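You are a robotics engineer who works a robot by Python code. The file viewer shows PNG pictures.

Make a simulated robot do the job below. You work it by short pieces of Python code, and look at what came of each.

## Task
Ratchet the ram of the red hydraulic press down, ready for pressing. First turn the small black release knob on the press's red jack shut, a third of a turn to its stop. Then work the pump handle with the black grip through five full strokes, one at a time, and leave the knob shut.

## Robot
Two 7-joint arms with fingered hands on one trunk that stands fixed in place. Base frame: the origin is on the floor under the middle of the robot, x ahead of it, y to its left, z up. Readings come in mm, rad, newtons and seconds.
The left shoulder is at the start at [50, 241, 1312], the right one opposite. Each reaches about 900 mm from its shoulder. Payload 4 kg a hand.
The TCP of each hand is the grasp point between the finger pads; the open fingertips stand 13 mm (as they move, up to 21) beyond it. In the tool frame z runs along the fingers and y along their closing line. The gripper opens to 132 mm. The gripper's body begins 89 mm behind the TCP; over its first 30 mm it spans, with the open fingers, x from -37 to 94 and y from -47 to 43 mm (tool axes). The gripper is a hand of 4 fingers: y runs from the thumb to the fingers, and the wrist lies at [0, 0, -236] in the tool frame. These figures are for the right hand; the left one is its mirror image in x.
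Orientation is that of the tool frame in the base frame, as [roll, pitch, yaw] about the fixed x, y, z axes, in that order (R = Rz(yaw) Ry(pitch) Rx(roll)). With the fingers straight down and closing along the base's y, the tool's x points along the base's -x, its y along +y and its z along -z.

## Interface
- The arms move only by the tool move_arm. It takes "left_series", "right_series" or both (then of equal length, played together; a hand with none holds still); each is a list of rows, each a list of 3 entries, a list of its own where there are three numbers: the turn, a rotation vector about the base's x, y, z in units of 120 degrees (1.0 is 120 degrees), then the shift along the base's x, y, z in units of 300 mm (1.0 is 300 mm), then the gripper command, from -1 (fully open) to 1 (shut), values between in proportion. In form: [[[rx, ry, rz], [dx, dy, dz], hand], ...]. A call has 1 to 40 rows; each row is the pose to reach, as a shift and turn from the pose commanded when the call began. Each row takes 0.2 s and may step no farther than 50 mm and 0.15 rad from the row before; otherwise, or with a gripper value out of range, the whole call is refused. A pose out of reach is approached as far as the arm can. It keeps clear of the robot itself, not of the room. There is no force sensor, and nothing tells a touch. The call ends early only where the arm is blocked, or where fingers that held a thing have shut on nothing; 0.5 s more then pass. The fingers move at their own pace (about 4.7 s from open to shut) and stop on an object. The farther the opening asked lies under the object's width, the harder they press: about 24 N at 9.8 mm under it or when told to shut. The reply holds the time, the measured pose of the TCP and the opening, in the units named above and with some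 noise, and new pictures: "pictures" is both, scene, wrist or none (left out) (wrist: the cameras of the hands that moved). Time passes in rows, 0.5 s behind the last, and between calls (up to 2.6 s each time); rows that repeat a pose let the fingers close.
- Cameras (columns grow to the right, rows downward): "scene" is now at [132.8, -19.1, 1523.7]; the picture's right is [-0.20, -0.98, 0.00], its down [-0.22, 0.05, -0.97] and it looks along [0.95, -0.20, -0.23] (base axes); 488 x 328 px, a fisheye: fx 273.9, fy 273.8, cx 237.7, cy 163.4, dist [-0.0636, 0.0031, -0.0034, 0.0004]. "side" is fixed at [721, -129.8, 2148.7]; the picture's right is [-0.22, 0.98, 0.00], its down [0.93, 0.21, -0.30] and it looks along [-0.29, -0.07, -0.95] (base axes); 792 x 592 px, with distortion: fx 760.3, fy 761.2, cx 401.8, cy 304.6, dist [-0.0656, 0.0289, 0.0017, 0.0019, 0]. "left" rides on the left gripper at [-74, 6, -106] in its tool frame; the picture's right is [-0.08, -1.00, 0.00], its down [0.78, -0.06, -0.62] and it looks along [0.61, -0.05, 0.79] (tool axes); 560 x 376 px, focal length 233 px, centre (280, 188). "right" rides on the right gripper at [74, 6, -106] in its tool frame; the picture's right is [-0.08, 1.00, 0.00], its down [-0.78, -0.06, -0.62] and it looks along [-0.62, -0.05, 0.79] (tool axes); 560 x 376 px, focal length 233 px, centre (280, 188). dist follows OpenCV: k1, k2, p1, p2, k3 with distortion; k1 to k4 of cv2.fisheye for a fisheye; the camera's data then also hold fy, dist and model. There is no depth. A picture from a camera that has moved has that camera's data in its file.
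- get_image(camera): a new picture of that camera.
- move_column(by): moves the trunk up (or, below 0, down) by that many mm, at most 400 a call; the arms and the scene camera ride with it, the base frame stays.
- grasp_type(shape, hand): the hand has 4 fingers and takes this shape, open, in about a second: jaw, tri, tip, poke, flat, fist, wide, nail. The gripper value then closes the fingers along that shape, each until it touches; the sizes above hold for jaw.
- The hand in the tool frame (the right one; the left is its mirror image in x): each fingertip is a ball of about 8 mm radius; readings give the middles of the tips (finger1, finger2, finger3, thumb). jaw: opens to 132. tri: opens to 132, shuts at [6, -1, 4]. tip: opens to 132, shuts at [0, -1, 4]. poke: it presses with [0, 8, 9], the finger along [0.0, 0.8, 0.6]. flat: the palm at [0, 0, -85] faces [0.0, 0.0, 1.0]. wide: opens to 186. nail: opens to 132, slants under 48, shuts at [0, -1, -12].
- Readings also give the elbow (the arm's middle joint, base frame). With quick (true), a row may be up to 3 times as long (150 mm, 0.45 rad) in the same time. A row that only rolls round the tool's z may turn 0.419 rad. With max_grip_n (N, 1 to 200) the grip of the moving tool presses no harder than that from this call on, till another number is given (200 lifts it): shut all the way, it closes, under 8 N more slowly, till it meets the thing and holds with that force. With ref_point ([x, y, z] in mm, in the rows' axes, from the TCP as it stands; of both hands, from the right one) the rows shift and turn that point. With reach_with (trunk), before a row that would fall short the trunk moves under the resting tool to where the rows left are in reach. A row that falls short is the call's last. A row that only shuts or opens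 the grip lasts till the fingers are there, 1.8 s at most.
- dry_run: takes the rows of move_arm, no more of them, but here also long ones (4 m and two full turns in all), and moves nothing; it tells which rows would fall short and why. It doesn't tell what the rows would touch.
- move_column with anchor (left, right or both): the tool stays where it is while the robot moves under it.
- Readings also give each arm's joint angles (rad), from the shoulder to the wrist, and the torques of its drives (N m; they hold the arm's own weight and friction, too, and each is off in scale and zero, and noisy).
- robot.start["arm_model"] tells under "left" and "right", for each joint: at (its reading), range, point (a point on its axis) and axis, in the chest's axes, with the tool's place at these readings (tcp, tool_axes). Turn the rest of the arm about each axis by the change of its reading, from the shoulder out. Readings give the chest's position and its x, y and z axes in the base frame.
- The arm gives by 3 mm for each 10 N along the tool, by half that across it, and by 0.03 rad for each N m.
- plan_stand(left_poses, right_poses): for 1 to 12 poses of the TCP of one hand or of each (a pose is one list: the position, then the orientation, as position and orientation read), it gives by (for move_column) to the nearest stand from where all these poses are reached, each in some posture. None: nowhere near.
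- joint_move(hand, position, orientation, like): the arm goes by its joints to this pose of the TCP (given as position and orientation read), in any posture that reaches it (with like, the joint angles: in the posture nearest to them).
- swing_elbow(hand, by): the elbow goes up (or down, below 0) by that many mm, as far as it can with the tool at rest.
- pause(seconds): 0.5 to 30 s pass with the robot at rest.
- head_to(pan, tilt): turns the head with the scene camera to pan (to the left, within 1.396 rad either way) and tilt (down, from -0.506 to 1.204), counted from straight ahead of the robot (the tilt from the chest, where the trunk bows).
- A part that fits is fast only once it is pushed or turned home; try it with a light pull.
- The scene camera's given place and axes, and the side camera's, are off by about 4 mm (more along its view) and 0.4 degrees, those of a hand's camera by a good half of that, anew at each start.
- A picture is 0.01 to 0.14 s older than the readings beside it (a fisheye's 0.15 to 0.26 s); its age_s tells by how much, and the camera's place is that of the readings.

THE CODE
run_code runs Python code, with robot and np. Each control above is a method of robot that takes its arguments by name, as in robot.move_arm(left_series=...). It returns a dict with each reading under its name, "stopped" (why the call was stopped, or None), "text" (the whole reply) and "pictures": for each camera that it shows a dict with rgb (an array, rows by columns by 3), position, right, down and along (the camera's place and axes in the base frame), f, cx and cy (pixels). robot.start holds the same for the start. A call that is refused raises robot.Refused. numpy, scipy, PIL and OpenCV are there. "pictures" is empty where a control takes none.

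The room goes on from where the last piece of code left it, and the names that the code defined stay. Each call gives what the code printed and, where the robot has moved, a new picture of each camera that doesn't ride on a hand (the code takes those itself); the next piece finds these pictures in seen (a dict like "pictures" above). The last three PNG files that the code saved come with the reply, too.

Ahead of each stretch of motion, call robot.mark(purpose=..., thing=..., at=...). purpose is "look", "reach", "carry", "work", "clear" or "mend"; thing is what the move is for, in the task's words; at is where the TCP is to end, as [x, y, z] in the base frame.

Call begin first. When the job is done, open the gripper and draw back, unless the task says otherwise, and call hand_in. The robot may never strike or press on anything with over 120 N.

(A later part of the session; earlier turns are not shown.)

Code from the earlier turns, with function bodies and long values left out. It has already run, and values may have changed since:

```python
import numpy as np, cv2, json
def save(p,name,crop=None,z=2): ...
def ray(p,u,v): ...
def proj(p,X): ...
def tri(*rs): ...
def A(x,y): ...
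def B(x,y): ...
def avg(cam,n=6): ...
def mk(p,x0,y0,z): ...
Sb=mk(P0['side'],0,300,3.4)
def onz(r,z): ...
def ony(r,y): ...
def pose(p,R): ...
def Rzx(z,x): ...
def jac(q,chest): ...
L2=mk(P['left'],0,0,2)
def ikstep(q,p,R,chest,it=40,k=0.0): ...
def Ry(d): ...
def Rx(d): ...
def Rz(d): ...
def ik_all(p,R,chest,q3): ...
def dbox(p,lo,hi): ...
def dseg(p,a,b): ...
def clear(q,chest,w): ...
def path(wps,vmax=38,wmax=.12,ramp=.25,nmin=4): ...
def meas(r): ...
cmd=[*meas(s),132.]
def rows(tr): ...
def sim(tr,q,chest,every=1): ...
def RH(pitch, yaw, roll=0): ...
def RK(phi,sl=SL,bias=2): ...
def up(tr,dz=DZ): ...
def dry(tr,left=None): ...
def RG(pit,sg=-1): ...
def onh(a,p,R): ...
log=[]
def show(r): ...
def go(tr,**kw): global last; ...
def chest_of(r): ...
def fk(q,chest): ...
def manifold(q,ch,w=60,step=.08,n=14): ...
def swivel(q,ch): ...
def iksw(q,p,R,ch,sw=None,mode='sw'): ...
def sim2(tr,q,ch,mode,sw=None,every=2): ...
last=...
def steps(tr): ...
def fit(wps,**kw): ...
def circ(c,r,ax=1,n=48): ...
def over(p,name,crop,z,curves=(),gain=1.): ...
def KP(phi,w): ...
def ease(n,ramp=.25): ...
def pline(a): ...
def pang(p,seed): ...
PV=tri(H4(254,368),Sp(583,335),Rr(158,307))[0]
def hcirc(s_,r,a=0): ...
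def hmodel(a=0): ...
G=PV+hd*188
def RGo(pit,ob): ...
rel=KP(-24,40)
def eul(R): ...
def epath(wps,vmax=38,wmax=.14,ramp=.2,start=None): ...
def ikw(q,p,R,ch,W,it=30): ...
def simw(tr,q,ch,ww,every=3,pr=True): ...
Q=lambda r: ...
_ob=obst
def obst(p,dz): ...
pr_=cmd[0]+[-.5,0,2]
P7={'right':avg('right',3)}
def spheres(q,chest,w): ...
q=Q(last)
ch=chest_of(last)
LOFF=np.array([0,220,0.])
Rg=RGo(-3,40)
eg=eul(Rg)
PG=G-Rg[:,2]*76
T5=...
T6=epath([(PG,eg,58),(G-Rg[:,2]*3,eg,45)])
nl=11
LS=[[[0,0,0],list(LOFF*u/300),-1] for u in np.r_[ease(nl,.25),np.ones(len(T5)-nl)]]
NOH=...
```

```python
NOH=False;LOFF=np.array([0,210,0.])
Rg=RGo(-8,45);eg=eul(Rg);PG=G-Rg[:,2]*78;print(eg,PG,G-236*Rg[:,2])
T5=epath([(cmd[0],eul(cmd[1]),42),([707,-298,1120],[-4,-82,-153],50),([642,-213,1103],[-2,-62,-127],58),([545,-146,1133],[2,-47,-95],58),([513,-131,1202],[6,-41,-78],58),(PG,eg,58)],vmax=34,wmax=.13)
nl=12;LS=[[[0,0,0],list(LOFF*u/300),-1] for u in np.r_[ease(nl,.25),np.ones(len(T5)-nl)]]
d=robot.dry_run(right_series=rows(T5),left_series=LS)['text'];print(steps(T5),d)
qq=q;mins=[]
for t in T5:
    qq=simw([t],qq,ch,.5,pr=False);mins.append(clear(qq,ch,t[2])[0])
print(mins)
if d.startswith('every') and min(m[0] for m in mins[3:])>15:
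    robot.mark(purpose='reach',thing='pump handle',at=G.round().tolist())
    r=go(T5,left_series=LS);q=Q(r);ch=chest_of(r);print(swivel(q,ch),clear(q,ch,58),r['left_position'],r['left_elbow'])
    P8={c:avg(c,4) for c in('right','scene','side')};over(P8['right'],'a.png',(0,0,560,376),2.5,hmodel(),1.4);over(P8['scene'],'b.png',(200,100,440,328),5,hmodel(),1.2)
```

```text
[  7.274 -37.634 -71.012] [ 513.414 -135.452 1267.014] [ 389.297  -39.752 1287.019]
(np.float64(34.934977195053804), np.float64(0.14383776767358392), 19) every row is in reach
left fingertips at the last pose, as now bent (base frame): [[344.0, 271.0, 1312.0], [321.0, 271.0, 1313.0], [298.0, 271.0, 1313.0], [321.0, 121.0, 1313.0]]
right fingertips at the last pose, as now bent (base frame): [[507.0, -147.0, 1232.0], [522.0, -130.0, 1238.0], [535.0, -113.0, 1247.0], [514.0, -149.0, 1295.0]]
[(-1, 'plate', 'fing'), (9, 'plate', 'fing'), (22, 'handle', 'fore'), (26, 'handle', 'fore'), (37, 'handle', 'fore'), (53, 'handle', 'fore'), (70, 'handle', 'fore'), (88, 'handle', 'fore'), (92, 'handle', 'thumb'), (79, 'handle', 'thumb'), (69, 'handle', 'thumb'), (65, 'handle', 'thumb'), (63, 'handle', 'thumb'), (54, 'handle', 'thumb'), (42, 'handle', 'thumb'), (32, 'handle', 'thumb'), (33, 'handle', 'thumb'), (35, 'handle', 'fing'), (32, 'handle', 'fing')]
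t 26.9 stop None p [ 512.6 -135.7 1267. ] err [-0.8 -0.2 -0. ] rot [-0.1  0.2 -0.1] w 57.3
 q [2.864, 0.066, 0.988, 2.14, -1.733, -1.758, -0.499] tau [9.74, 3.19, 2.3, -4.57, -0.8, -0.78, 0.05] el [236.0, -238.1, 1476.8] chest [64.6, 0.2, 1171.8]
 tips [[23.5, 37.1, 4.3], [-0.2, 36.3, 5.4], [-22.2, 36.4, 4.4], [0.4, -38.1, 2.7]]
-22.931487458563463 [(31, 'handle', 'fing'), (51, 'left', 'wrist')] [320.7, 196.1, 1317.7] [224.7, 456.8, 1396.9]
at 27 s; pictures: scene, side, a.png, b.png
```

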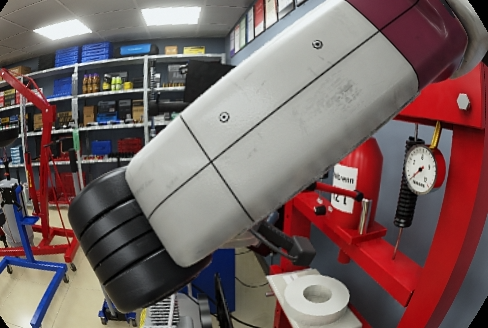

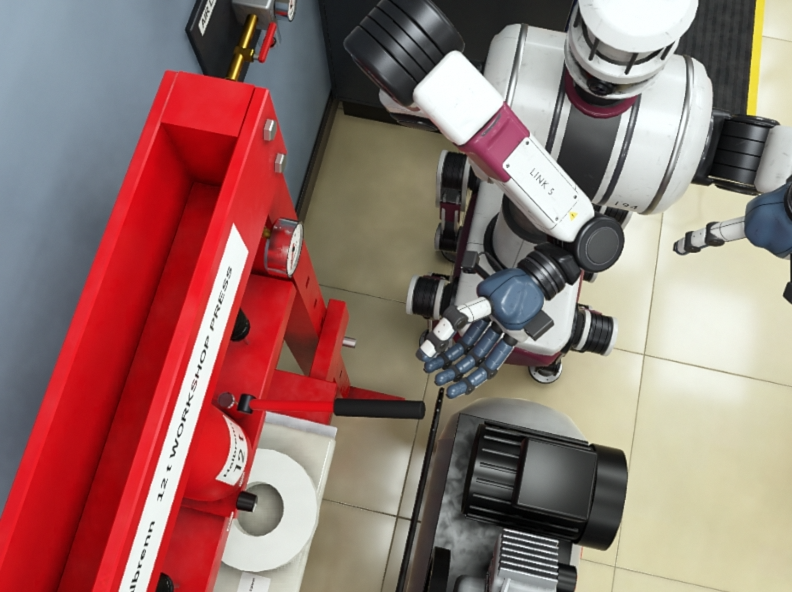

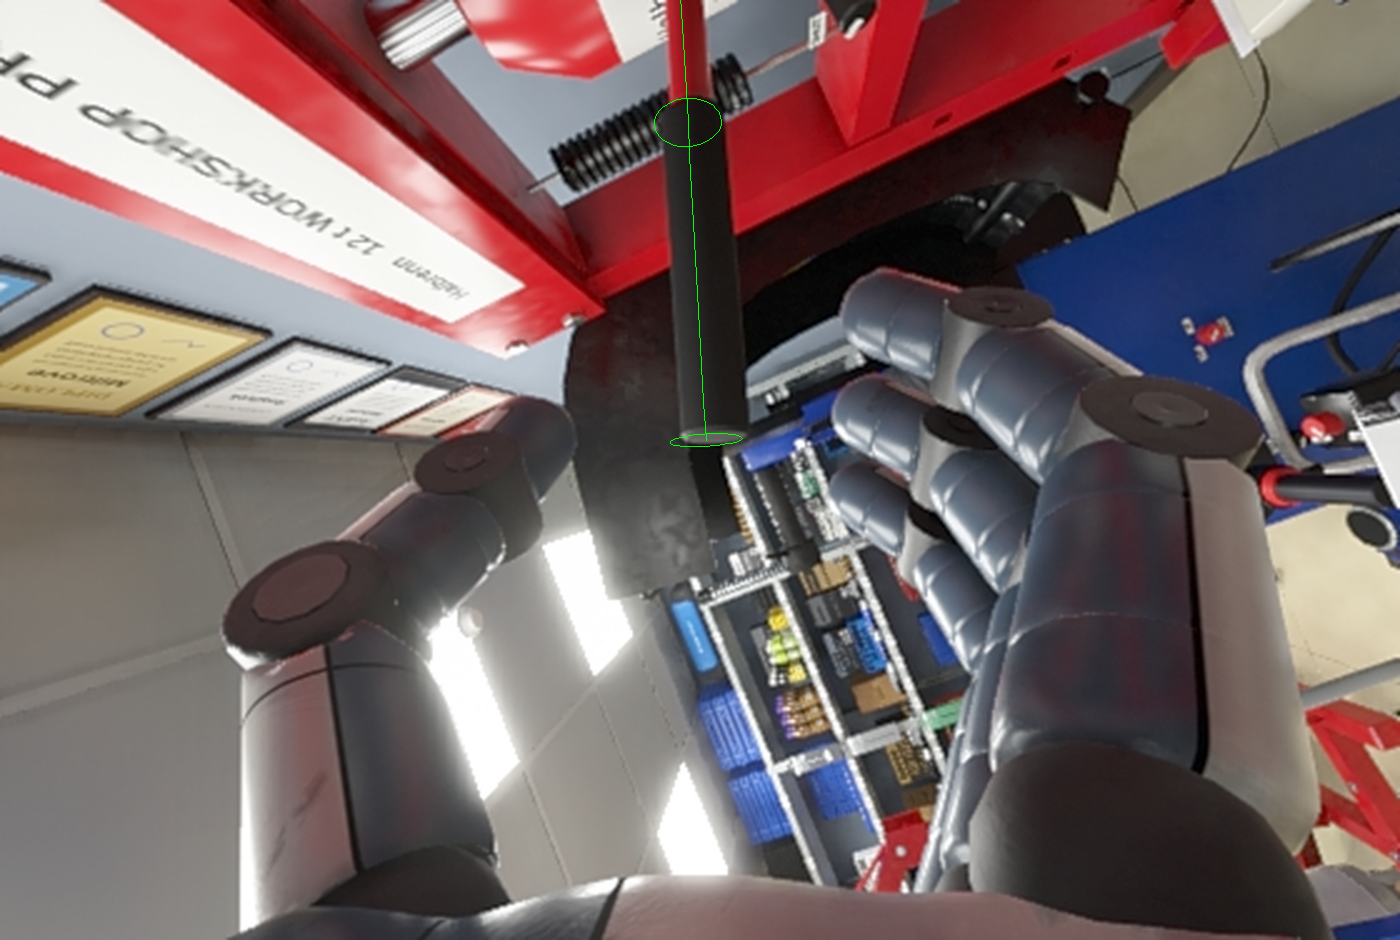

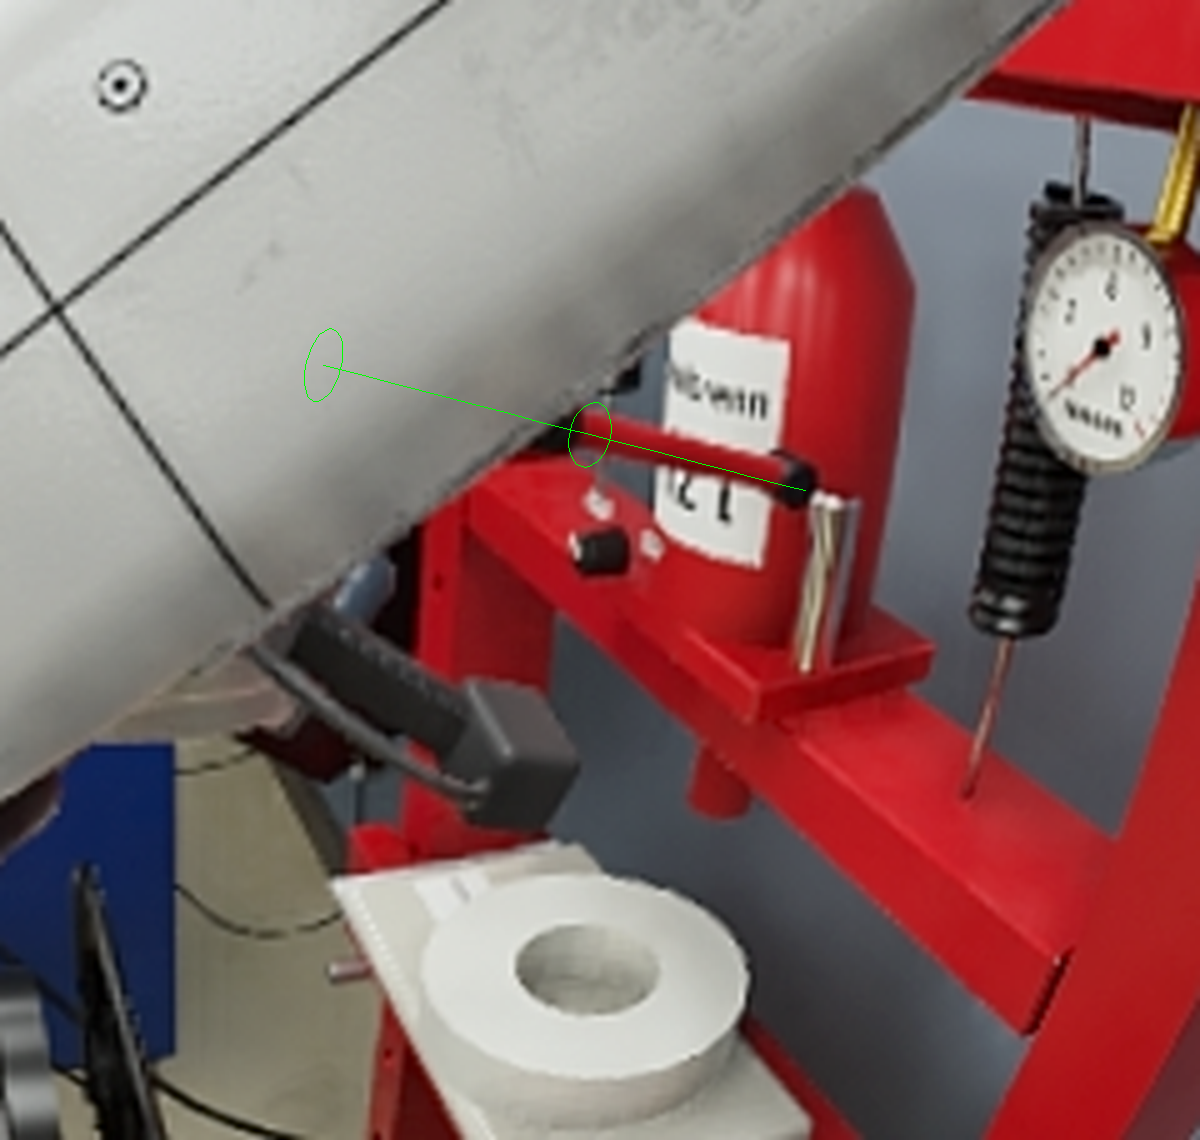

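```python
H8=mk(P8['right'],0,0,2.5)
t_=tri(H8(714,437),H8(714,437),Sb(1438,373));print(t_)
TIP=t_[0];hd=(TIP-PV)/np.linalg.norm(TIP-PV);print(hd,np.degrees(np.arctan2(hd[2],hd[1])))
G=PV+hd*188;Rg=RGo(-8,45);eg=eul(Rg);HP=np.array([0,-0.5,2.5]);PGr=G-Rg@HP
T6=epath([(cmd[0],eul(cmd[1]),58),(PGr,eg,42)],vmax=18,ramp=.3)
NOH=True;ok=True
for ww in(.1,1):
    qg=simw(T6,q,ch,ww,9);ok&=clear(qg,ch,40)[0][0]>20;simw([(*onh(a,PGr,Rg),22) for a in(-10,-20,-30,-40,-50)],qg,ch,ww,1)
if ok:
    r=go(T6);q=Q(r);print(swivel(q,ch),clear(q,ch,42))
    if not r['stopped']: r=go([(cmd[0],cmd[1],4)])
    P9={c:avg(c,3) for c in('right','scene','side')};over(P9['right'],'a.png',(140,0,420,300),3.5,hmodel(),1.6);save(P9['side'],'b.png',(310,290,510,460),5)
```

```text
(array([ 568.481, -140.166, 1268.605]), [0.2045094257340625, 0.2045094257340625, 0.40901885146808165])
[-0.127  0.943  0.306] 17.9913378107162
0.1 5 [ 572. -180. 1255.] [ 2.79  0.15  0.83  2.1  -1.92 -1.67 -0.54] el [ 262. -269. 1463.] sw-27 e0 [(34, 'top', 'elbow'), (43, 'upright', 'elbow')]
0.1 0 [ 572. -173. 1223.] [ 2.69  0.06  0.8   2.13 -2.   -1.78 -0.52] el [ 292. -239. 1444.] sw-26 e0 [(42, 'top', 'elbow'), (55, 'upright', 'elbow')]
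0.1 1 [ 572. -172. 1190.] [ 2.58 -0.02  0.73  2.15 -2.09 -1.89 -0.52] el [ 322. -214. 1418.] sw-25 e0 [(60, 'top', 'elbow'), (71, 'gauge', 'elbow')]
0.1 2 [ 572. -176. 1158.] [ 2.46 -0.08  0.65  2.15 -2.18 -2.01 -0.54] el [ 349. -196. 1384.] sw-24 e0 [(67, 'gauge', 'elbow'), (78, 'top', 'elbow')]
0.1 3 [ 572. -185. 1126.] [ 2.39 -0.22  0.47  2.14 -2.17 -2.01 -0.48] el [ 358. -151. 1359.] sw-14 e0 [(104, 'gauge', 'elbow'), (121, 'top', 'elbow')]
0.1 4 [ 572. -200. 1097.] [ 2.29 -0.36  0.28  2.12 -2.16 -2.01 -0.42] el [ 365. -113. 1322.] sw-3 e0 [(109, 'plate', 'fing'), (114, 'beam', 'fing')]
1 5 [ 572. -180. 1255.] [ 2.79  0.14  0.83  2.1  -1.92 -1.66 -0.54] el [ 261. -267. 1464.] sw-26 e0 [(35, 'top', 'elbow'), (45, 'upright', 'elbow')]
1 0 [ 572. -173. 1223.] [ 2.73  0.02  0.76  2.13 -1.97 -1.73 -0.5 ] el [ 282. -227. 1451.] sw-22 e0 [(57, 'top', 'elbow'), (69, 'upright', 'elbow')]
1 1 [ 572. -172. 1190.] [ 2.64 -0.1   0.67  2.15 -2.02 -1.8  -0.47] el [ 304. -189. 1429.] sw-18 e0 [(86, 'top', 'elbow'), (99, 'upright', 'elbow')]
1 2 [ 572. -176. 1158.] [ 2.54 -0.2   0.56  2.15 -2.07 -1.87 -0.45] el [ 326. -156. 1400.] sw-14 e0 [(113, 'gauge', 'elbow'), (117, 'top', 'elbow')]
1 3 [ 572. -185. 1126.] [ 2.43 -0.29  0.43  2.14 -2.11 -1.94 -0.43] el [ 346. -130. 1363.] sw-9 e0 [(126, 'plate', 'fing'), (127, 'gauge', 'elbow')]
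1 4 [ 572. -200. 1097.] [ 2.29 -0.36  0.28  2.12 -2.15 -2.01 -0.42] el [ 365. -113. 1322.] sw-3 e0 [(109, 'plate', 'fing'), (114, 'beam', 'fing')]
t 28.5 stop None p [ 572.3 -181.2 1254.7] err [ 0.1 -0.8 -0.1] rot [-0.1 -0.1 -0.2] w 41.4
 q [2.798, 0.14, 0.829, 2.1, -1.918, -1.665, -0.539] tau [11.31, 2.13, 2.78, -4.97, -0.85, -0.59, 0.04] el [262.1, -268.4, 1460.3] chest [65.0, 0.3, 1171.0]
 tips [[23.1, 28.7, 5.0], [-0.4, 29.0, 5.5], [-22.5, 29.9, 4.6], [0.1, -29.4, 3.5]]
-26.21200271956075 [(36, 'top', 'elbow'), (46, 'upright', 'elbow')]
t 30.7 stop None p [ 573.1 -182.3 1255.2] err [ 0.9 -1.9  0.4] rot [ 0.2 -0.1 -0.4] w 14.8
 q [2.798, 0.141, 0.829, 2.096, -1.916, -1.665, -0.538] tau [10.41, 1.56, 3.53, -4.26, -0.43, -0.32, -0.14] el [262.1, -268.4, 1460.3] chest [65.2, 0.2, 1171.0]
 tips [[22.5, 10.4, 3.6], [0.1, 14.4, 4.4], [-22.9, 6.4, 1.9], [-0.3, -17.1, 3.2]]
at 31 s; pictures: scene, side, a.png, b.png
```

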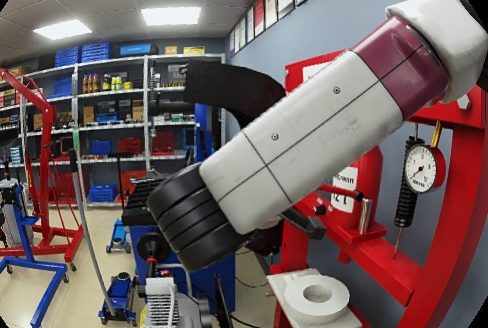

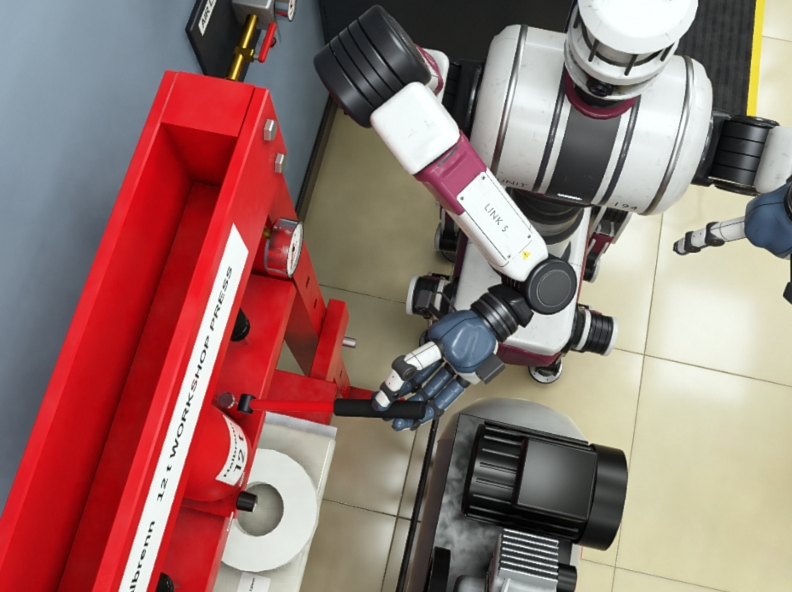

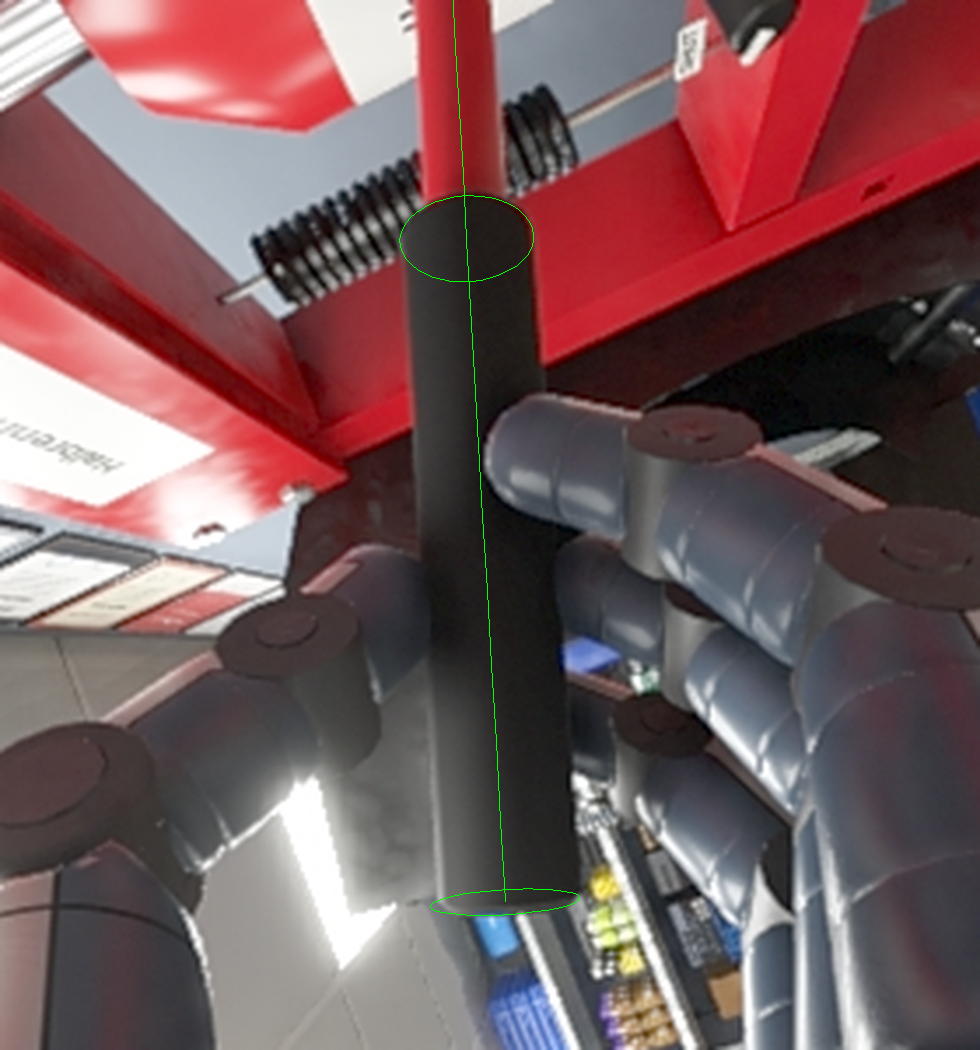

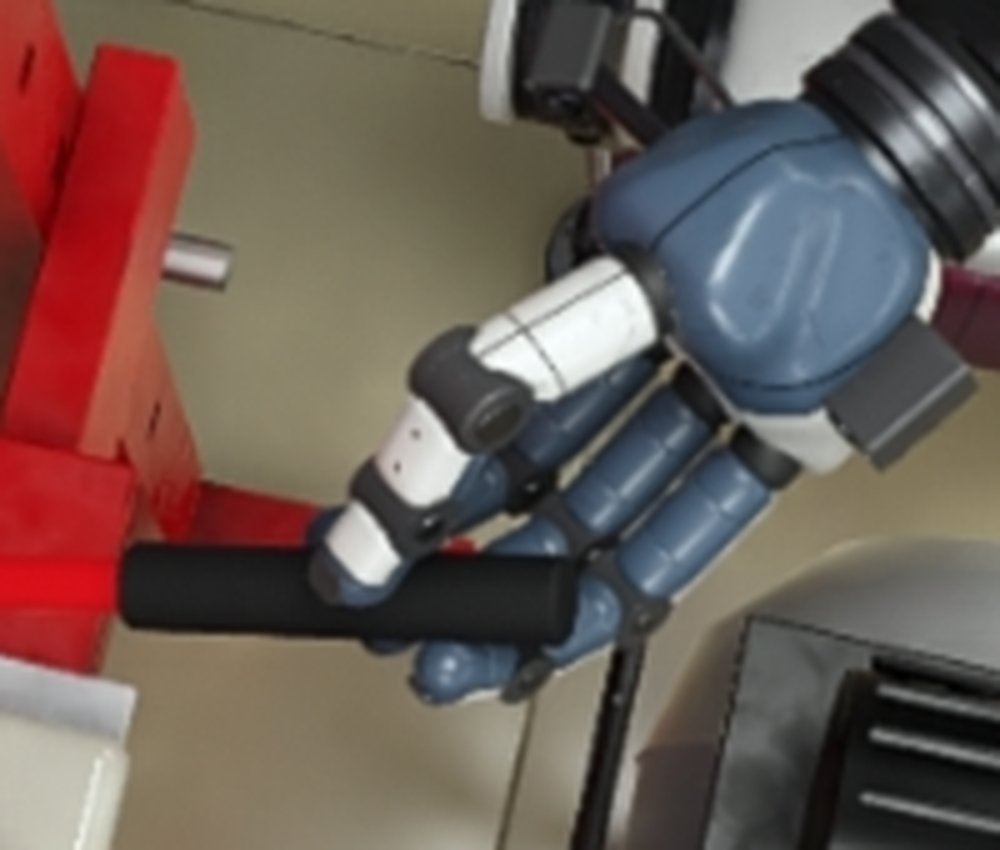

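```python
def wristload(r):
    q=Q(r);p,R,pts,axs=fk(q,chest_of(r));tau=np.array(r['right_joint torques'])
    g=np.cross(R[:,2],[0,0,1.])*1.06
    res=np.array([tau[i]-axs[i]@g for i in(4,5)])
    M=np.array([[axs[i]@np.cross((p-pts[5])/1000,R[:,k]) for k in(0,1)] for i in(4,5)])
    return np.linalg.solve(M,res).round(1)
print([wristload(l[2]).tolist() for l in log])
def ang(r):
    p,R=meas(r);h=p+R@HP-PV;return np.degrees(np.arctan2(h[2],h[1]))-np.degrees(np.arctan2(hd[2],hd[1]))
A_=0.
def arc(a1,n=None,ramp=.3):
    global A_
    if n is None: n=max(2,int(np.ceil(abs(a1-A_)/5.5/(1-ramp))))
    tr=[(*onh(A_+(a1-A_)*u,PGr,Rg),4) for u in ease(n,ramp)]
    r=go(tr);A_=a1
    print('>> cmd',a1,'meas %.1f'%ang(r),'F',wristload(r),'sw %.0f'%swivel(Q(r),ch),clear(Q(r),chest_of(r),20))
    return r
robot.mark(purpose='work',thing='pump handle',at=onh(-36,PGr,Rg)[0].round().tolist())
r=arc(-4)
if not r['stopped'] and wristload(r)[1]<18 and r['right_fingertips'][3][1]>-21: r=arc(-24)
def snap():
    global PP
    PP={c:avg(c,3) for c in('right','scene','side')}
    over(PP['right'],'a.png',(0,0,560,376),2,hmodel(ang(last)),1.5);over(PP['scene'],'b.png',(200,100,440,328),5,hmodel(ang(last))[:1],1.2);return PP
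S1a=snap()
```

```text
[[-0.0, 0.4], [0.2, 0.3], [-0.3, -0.4], [-0.0, -0.4], [-3.1, 8.9], [-4.0, 4.2], [-0.1, 0.2], [-0.0, -0.3], [-0.4, 0.2], [0.6, 2.1]]
t 31.5 stop None p [ 572.4 -180.3 1243. ] err [ 0.2 -3.5  0.8] rot [ 0.6 -0.3 -0.2] w 14.9
 q [2.775, 0.094, 0.801, 2.11, -1.937, -1.682, -0.518] tau [10.08, 1.71, 2.35, -3.51, -0.32, -0.16, -0.1] el [269.3, -251.3, 1460.9] chest [65.1, 0.3, 1171.0]
 tips [[23.3, 8.3, 3.8], [0.1, 14.4, 4.4], [-22.9, 6.4, 1.9], [-0.3, -17.1, 3.2]]
>> cmd -4 meas -3.5 F [0.4 3. ] sw -24 [(42, 'top', 'elbow'), (53, 'upright', 'elbow')]
t 32.9 stop None p [ 572.7 -173.7 1177.4] err [ 0.5 -1.2  0.4] rot [ 0.4 -0.3 -0.3] w 14.4
 q [2.611, -0.136, 0.635, 2.145, -2.039, -1.827, -0.459] tau [10.24, 2.5, 2.22, -1.74, -0.02, 0.44, -0.18] el [310.8, -176.2, 1419.9] chest [64.8, 0.2, 1170.1]
 tips [[23.3, 8.3, 3.8], [0.1, 14.4, 4.4], [-23.2, 5.5, 1.8], [0.6, -17.6, 2.5]]
>> cmd -24 meas -23.9 F [-0.9  6.1] sw -16 [(97, 'top', 'elbow'), (105, 'gauge', 'elbow')]
at 33 s; pictures: scene, side, a.png, b.png
```

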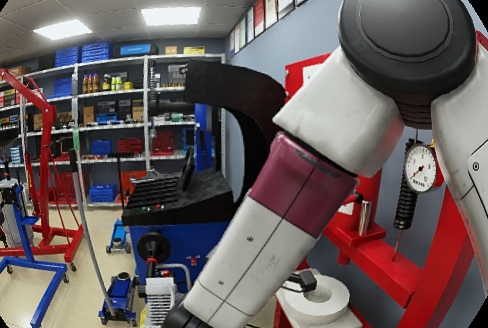

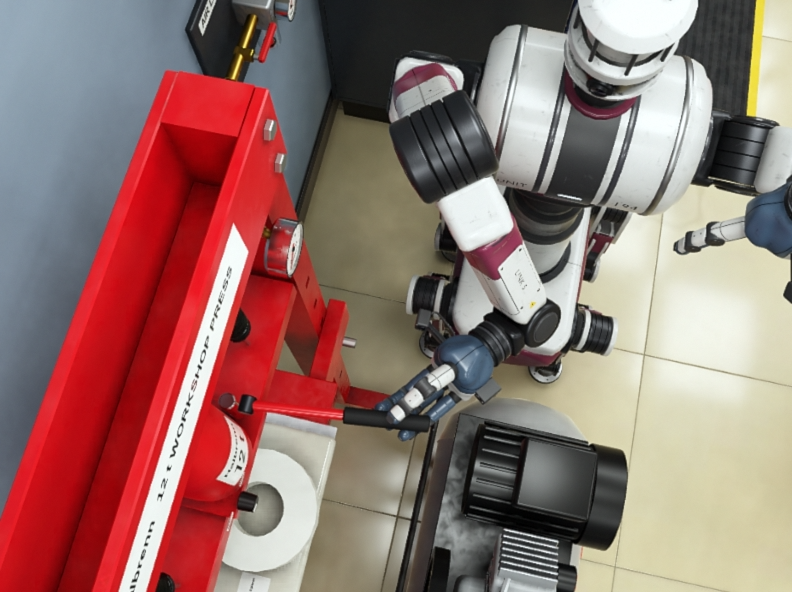

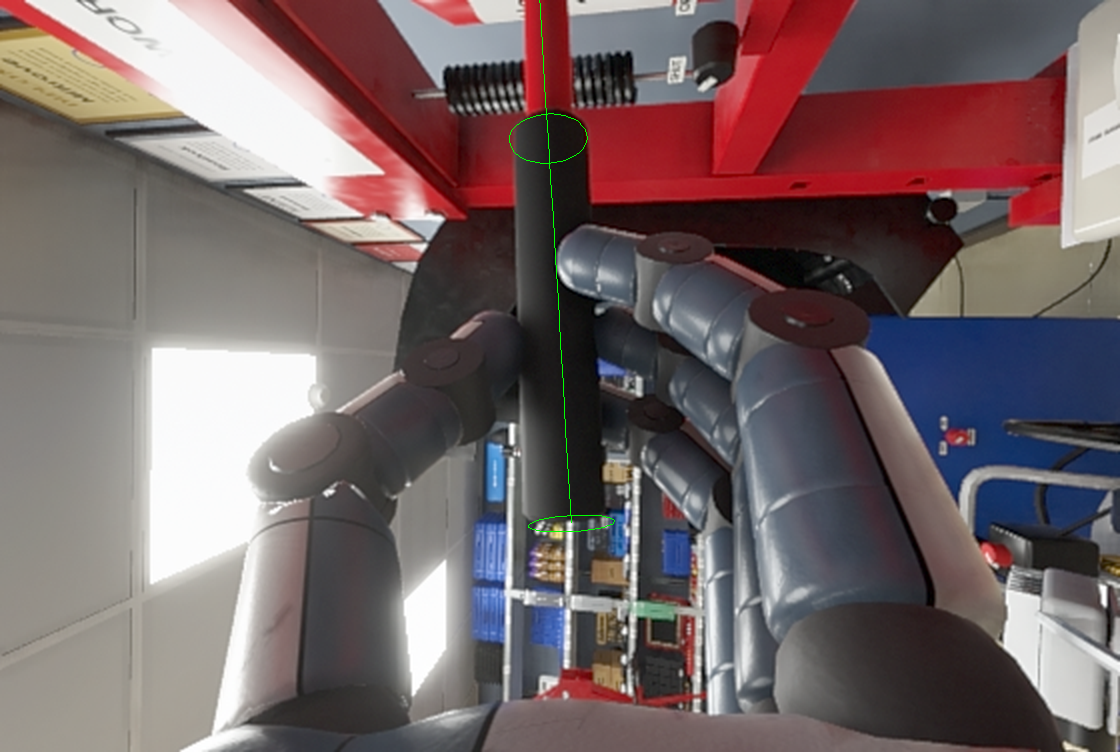

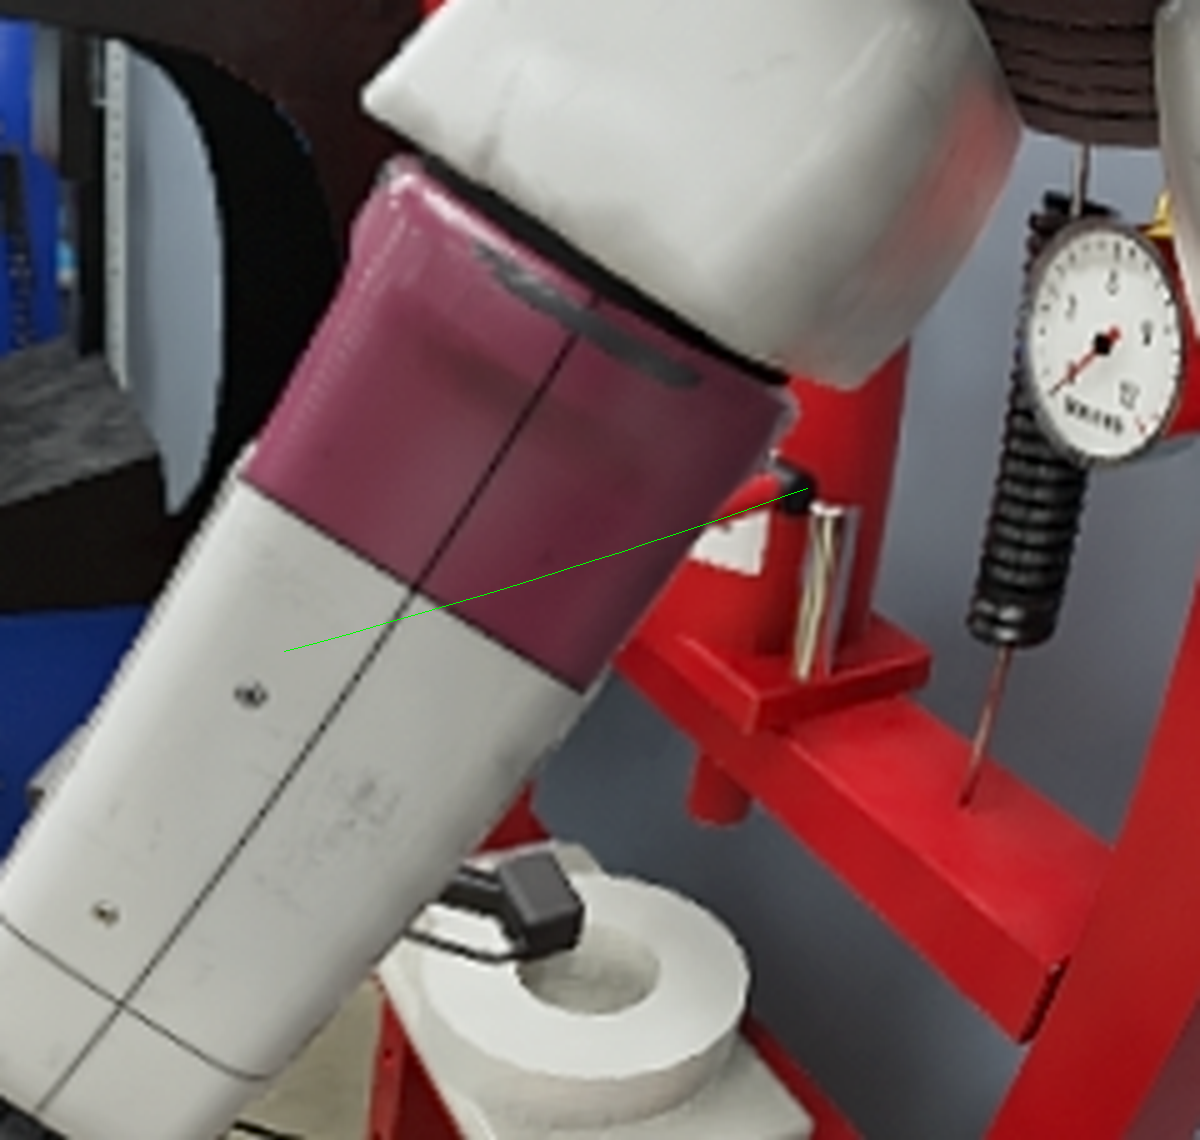

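```python
def samp(p,X):
    uv=proj(p,X).astype(np.float32);im=cv2.GaussianBlur(p['rgb'].astype(np.float32),(0,0),.6)
    return cv2.remap(im,uv[:,0][:,None],uv[:,1][:,None],cv2.INTER_CUBIC)[:,0]
def track(p,box,y,ref=None,zs=np.arange(-6,70,.25)):
    ref=ref or P8['scene'];X=np.array([ony(ray(ref,u,v),y) for u in range(box[0],box[2]) for v in range(box[1],box[3])])
    a=samp(ref,X);a=a-a.mean(0);best=(-1,)
    for dy in(-2,-1,0,1,2):
        for dz in zs:
            b=samp(p,X+[0,dy,-dz]);b=b-b.mean(0);c=float((a*b).sum()/np.sqrt((a*a).sum()*(b*b).sum()))
            if c>best[0]:best=(round(c,4),float(dz),dy)
    return best
def drop(p):
    g=track(p,(406,148,436,192),-328,zs=np.arange(-4,4,.25));a=track(p,(360,196,374,212),-384);b=track(p,(348,224,390,246),-375);c=track(p,(354,189,366,203),-359)
    print('gauge',g,'piston',a,'plate',b,'pivot',c);return (a[1]+b[1])/2-g[1]
print(drop(P9['scene']),drop(S1a['scene']))
```

```text
gauge (0.9834, -0.25, 1) piston (0.9835, 0.5, 0) plate (0.9915, 0.25, 0) pivot (0.9837, 0.5, 0)
gauge (0.9694, -0.25, 2) piston (0.9517, 5.0, 1) plate (0.9768, 4.0, 1) pivot (0.939, 5.25, 0)
0.625 4.75
at 33 s; pictures: none, as the robot has not moved
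```

```python
PV0=PV.copy();D_=4.6;A_=-22.6
def hp(a,D): return (PV0+Rx(a)@(PGr-PV0)-[0,0,D],Rx(a)@Rg,4)
def ang(r):
    p,R=meas(r);ty=r['right_fingertips'][3][1]+17.1;h=p+R@(HP+[0,ty,0])-(PV0-[0,0,D_]);return np.degrees(np.arctan2(h[2],h[1]))-np.degrees(np.arctan2(hd[2],hd[1]))
def arc(a1,D1,n=None,ramp=.3):
    global A_,D_,PV
    if n is None: n=max(2,int(np.ceil(abs(a1-A_)/5.5/(1-ramp))))
    tr=[hp(A_+(a1-A_)*u,D_+(D1-D_)*u) for u in ease(n,ramp)]
    r=go(tr);A_=a1;D_=D1;PV=PV0-[0,0,D_]
    print('>> cmd',a1,'D',round(D1,1),'meas %.1f'%ang(r),'F',wristload(r),'sw %.0f'%swivel(Q(r),ch),clear(Q(r),chest_of(r),20))
    return r
for a in(-32,-36.5,-41,-45.5):
    r=arc(a,.203*-a)
    if r['stopped'] or wristload(r)[1]>2.1+.18*-a+5: break
S1b=snap();print(drop(S1b['scene']))
```

```text
t 34.0 stop None p [ 571.5 -178.3 1147.7] err [-0.7 -1.1  3. ] rot [ 0.2 -0.5 -0.1] w 13.8
 q [2.505, -0.225, 0.531, 2.142, -2.082, -1.89, -0.426] tau [8.46, 1.78, 2.67, -0.89, -0.03, 1.35, -0.2] el [333.8, -149.3, 1389.5] chest [63.1, 0.6, 1171.9]
 tips [[23.3, 8.3, 3.8], [0.1, 14.5, 4.6], [-22.9, 5.8, 2.6], [0.6, -17.6, 2.5]]
>> cmd -32 D 6.5 meas -31.0 F [-3.   9.5] sw -13 [(115, 'gauge', 'elbow'), (123, 'top', 'elbow')]
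t 34.8 stop None p [ 572.1 -184.3 1133.1] err [-0.1 -3.   3.4] rot [ 0.5 -0.7  0.2] w 13.7
 q [2.457, -0.269, 0.471, 2.14, -2.101, -1.916, -0.41] tau [6.92, 2.63, 1.76, 0.3, 0.49, 1.76, -0.22] el [337.6, -133.1, 1371.8] chest [63.1, 1.0, 1171.9]
 tips [[23.0, 6.9, 3.5], [0.1, 14.5, 4.6], [-23.6, 6.2, 1.5], [0.0, -18.9, 2.8]]
>> cmd -36.5 D 7.4 meas -35.2 F [-1.7 12. ] sw -10 [(124, 'gauge', 'elbow'), (131, 'plate', 'fing')]
t 35.7 stop None p [ 570.9 -184.8 1125. ] err [-1.3  1.8 10. ] rot [-0.1 -1.2  0.3] w 14.4
 q [2.377, -0.25, 0.443, 2.129, -2.166, -2.011, -0.454] tau [0.11, 3.86, 1.74, 3.71, 1.75, 5.76, -0.15] el [358.3, -141.6, 1350.8] chest [62.2, 0.7, 1172.0]
 tips [[23.3, -1.6, 0.0], [-0.2, 7.2, 3.6], [-22.1, 2.4, 1.3], [-0.1, -26.2, 5.4]]
>> cmd -41 D 8.3 meas -35.1 F [-4.4 29.6] sw -12 [(113, 'gauge', 'elbow'), (126, 'plate', 'fing')]
gauge (0.4787, -4.0, 1) piston (0.106, 25.5, 2) plate (0.1849, 9.5, 2) pivot (0.3193, 33.5, 2)
21.5
at 36 s; pictures: scene, side, a.png, b.png
```

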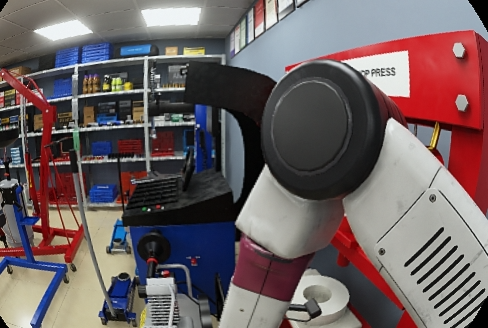

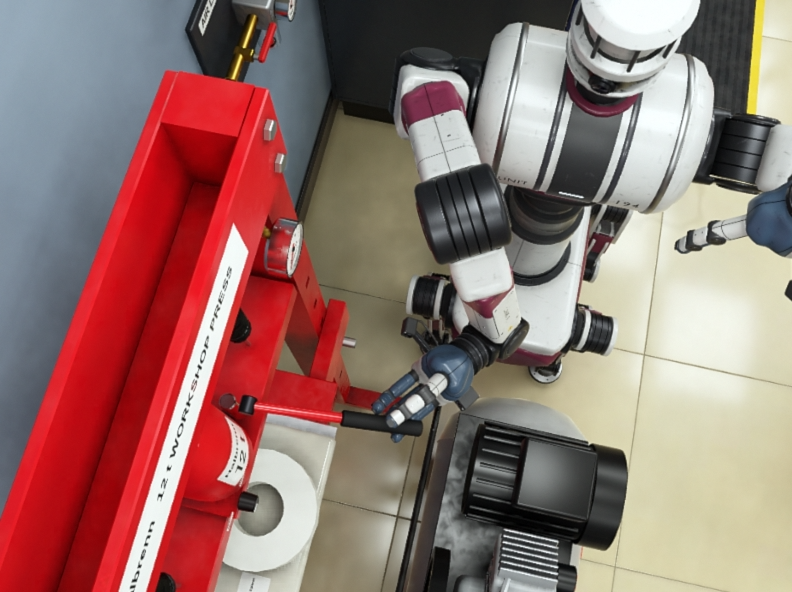

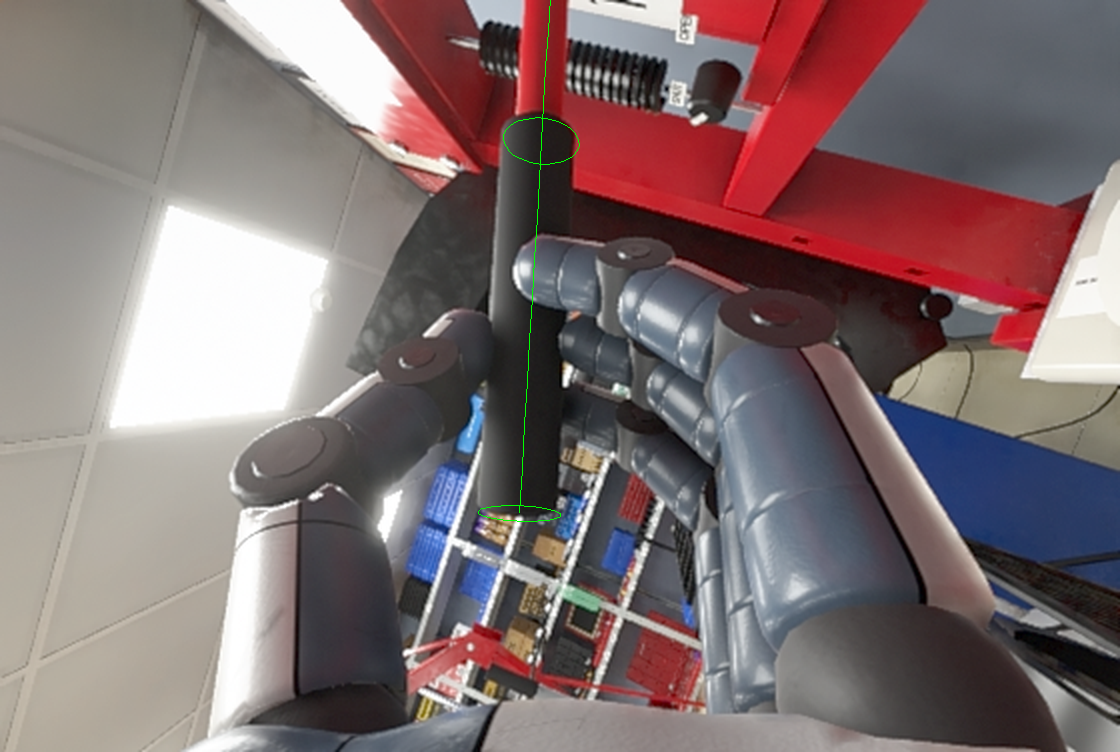

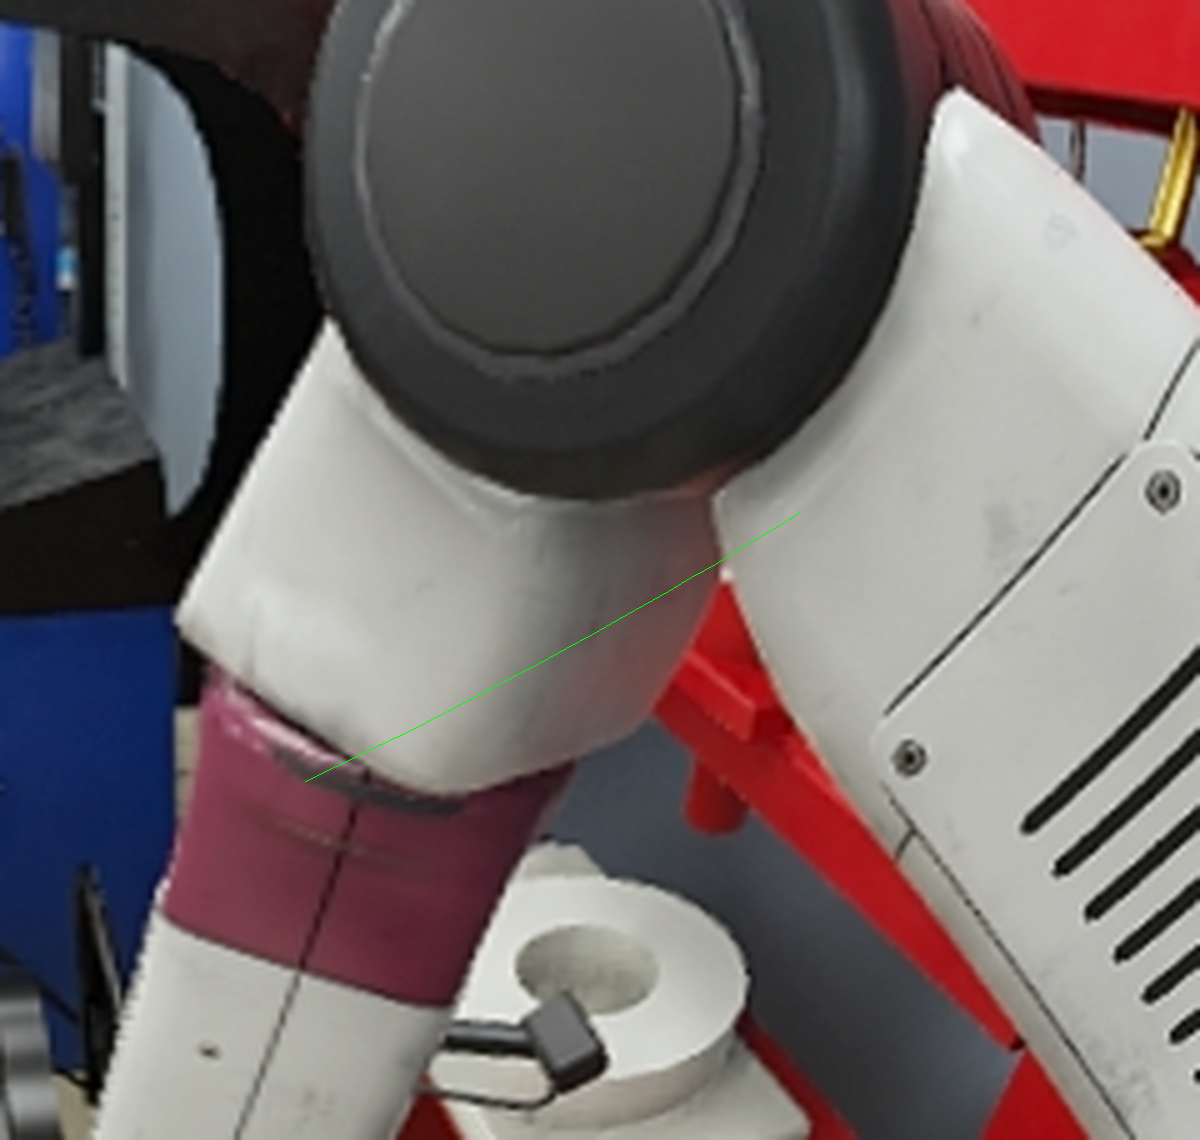

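```python
def ramdrop(p):
    a=track(p,(335,252,353,267),-410);g=track(p,(322,268,352,290),-420,zs=np.arange(-4,4,.25));print('ram',a,'ring',g);return a[1]-g[1]
print(ramdrop(S1a['scene']));d1=ramdrop(S1b['scene']);print(d1)
d1=float(np.clip(d1,7,8.5))
robot.mark(purpose='work',thing='pump handle',at=hp(0,d1)[0].round().tolist())
r=arc(0.5,d1)
S1c=snap();print(drop(S1c['scene']),ramdrop(S1c['scene']))
```

```text
ram (0.9896, 4.25, 1) ring (0.9992, -0.25, 1)
4.5
ram (0.9878, 8.5, 2) ring (0.9983, -0.5, 1)
9.0
t 38.3 stop None p [ 571.7 -181.1 1247.3] err [-0.5 -0.2 -0.6] rot [-0.1  0.4 -0.2] w 13.0
 q [2.77, 0.159, 0.852, 2.105, -1.929, -1.688, -0.538] tau [12.7, 2.11, 3.08, -5.92, -1.71, -0.63, 0.07] el [269.8, -273.8, 1458.3] chest [64.2, 0.5, 1170.2]
 tips [[23.3, -1.6, 0.0], [0.4, 14.2, 4.3], [-23.7, 7.4, 3.2], [-0.5, -18.3, 3.7]]
>> cmd 0.5 D 8.5 meas 0.7 F [-3.5 -1.8] sw -28 [(27, 'top', 'elbow'), (37, 'upright', 'elbow')]
gauge (0.9776, -0.25, 1) piston (0.9659, 8.5, 0) plate (0.9708, 7.25, 0) pivot (0.9863, 8.25, 0)
ram (0.994, 8.25, 0) ring (0.9991, -0.25, 1)
8.125 8.5
at 38 s; pictures: scene, side, a.png, b.png
```

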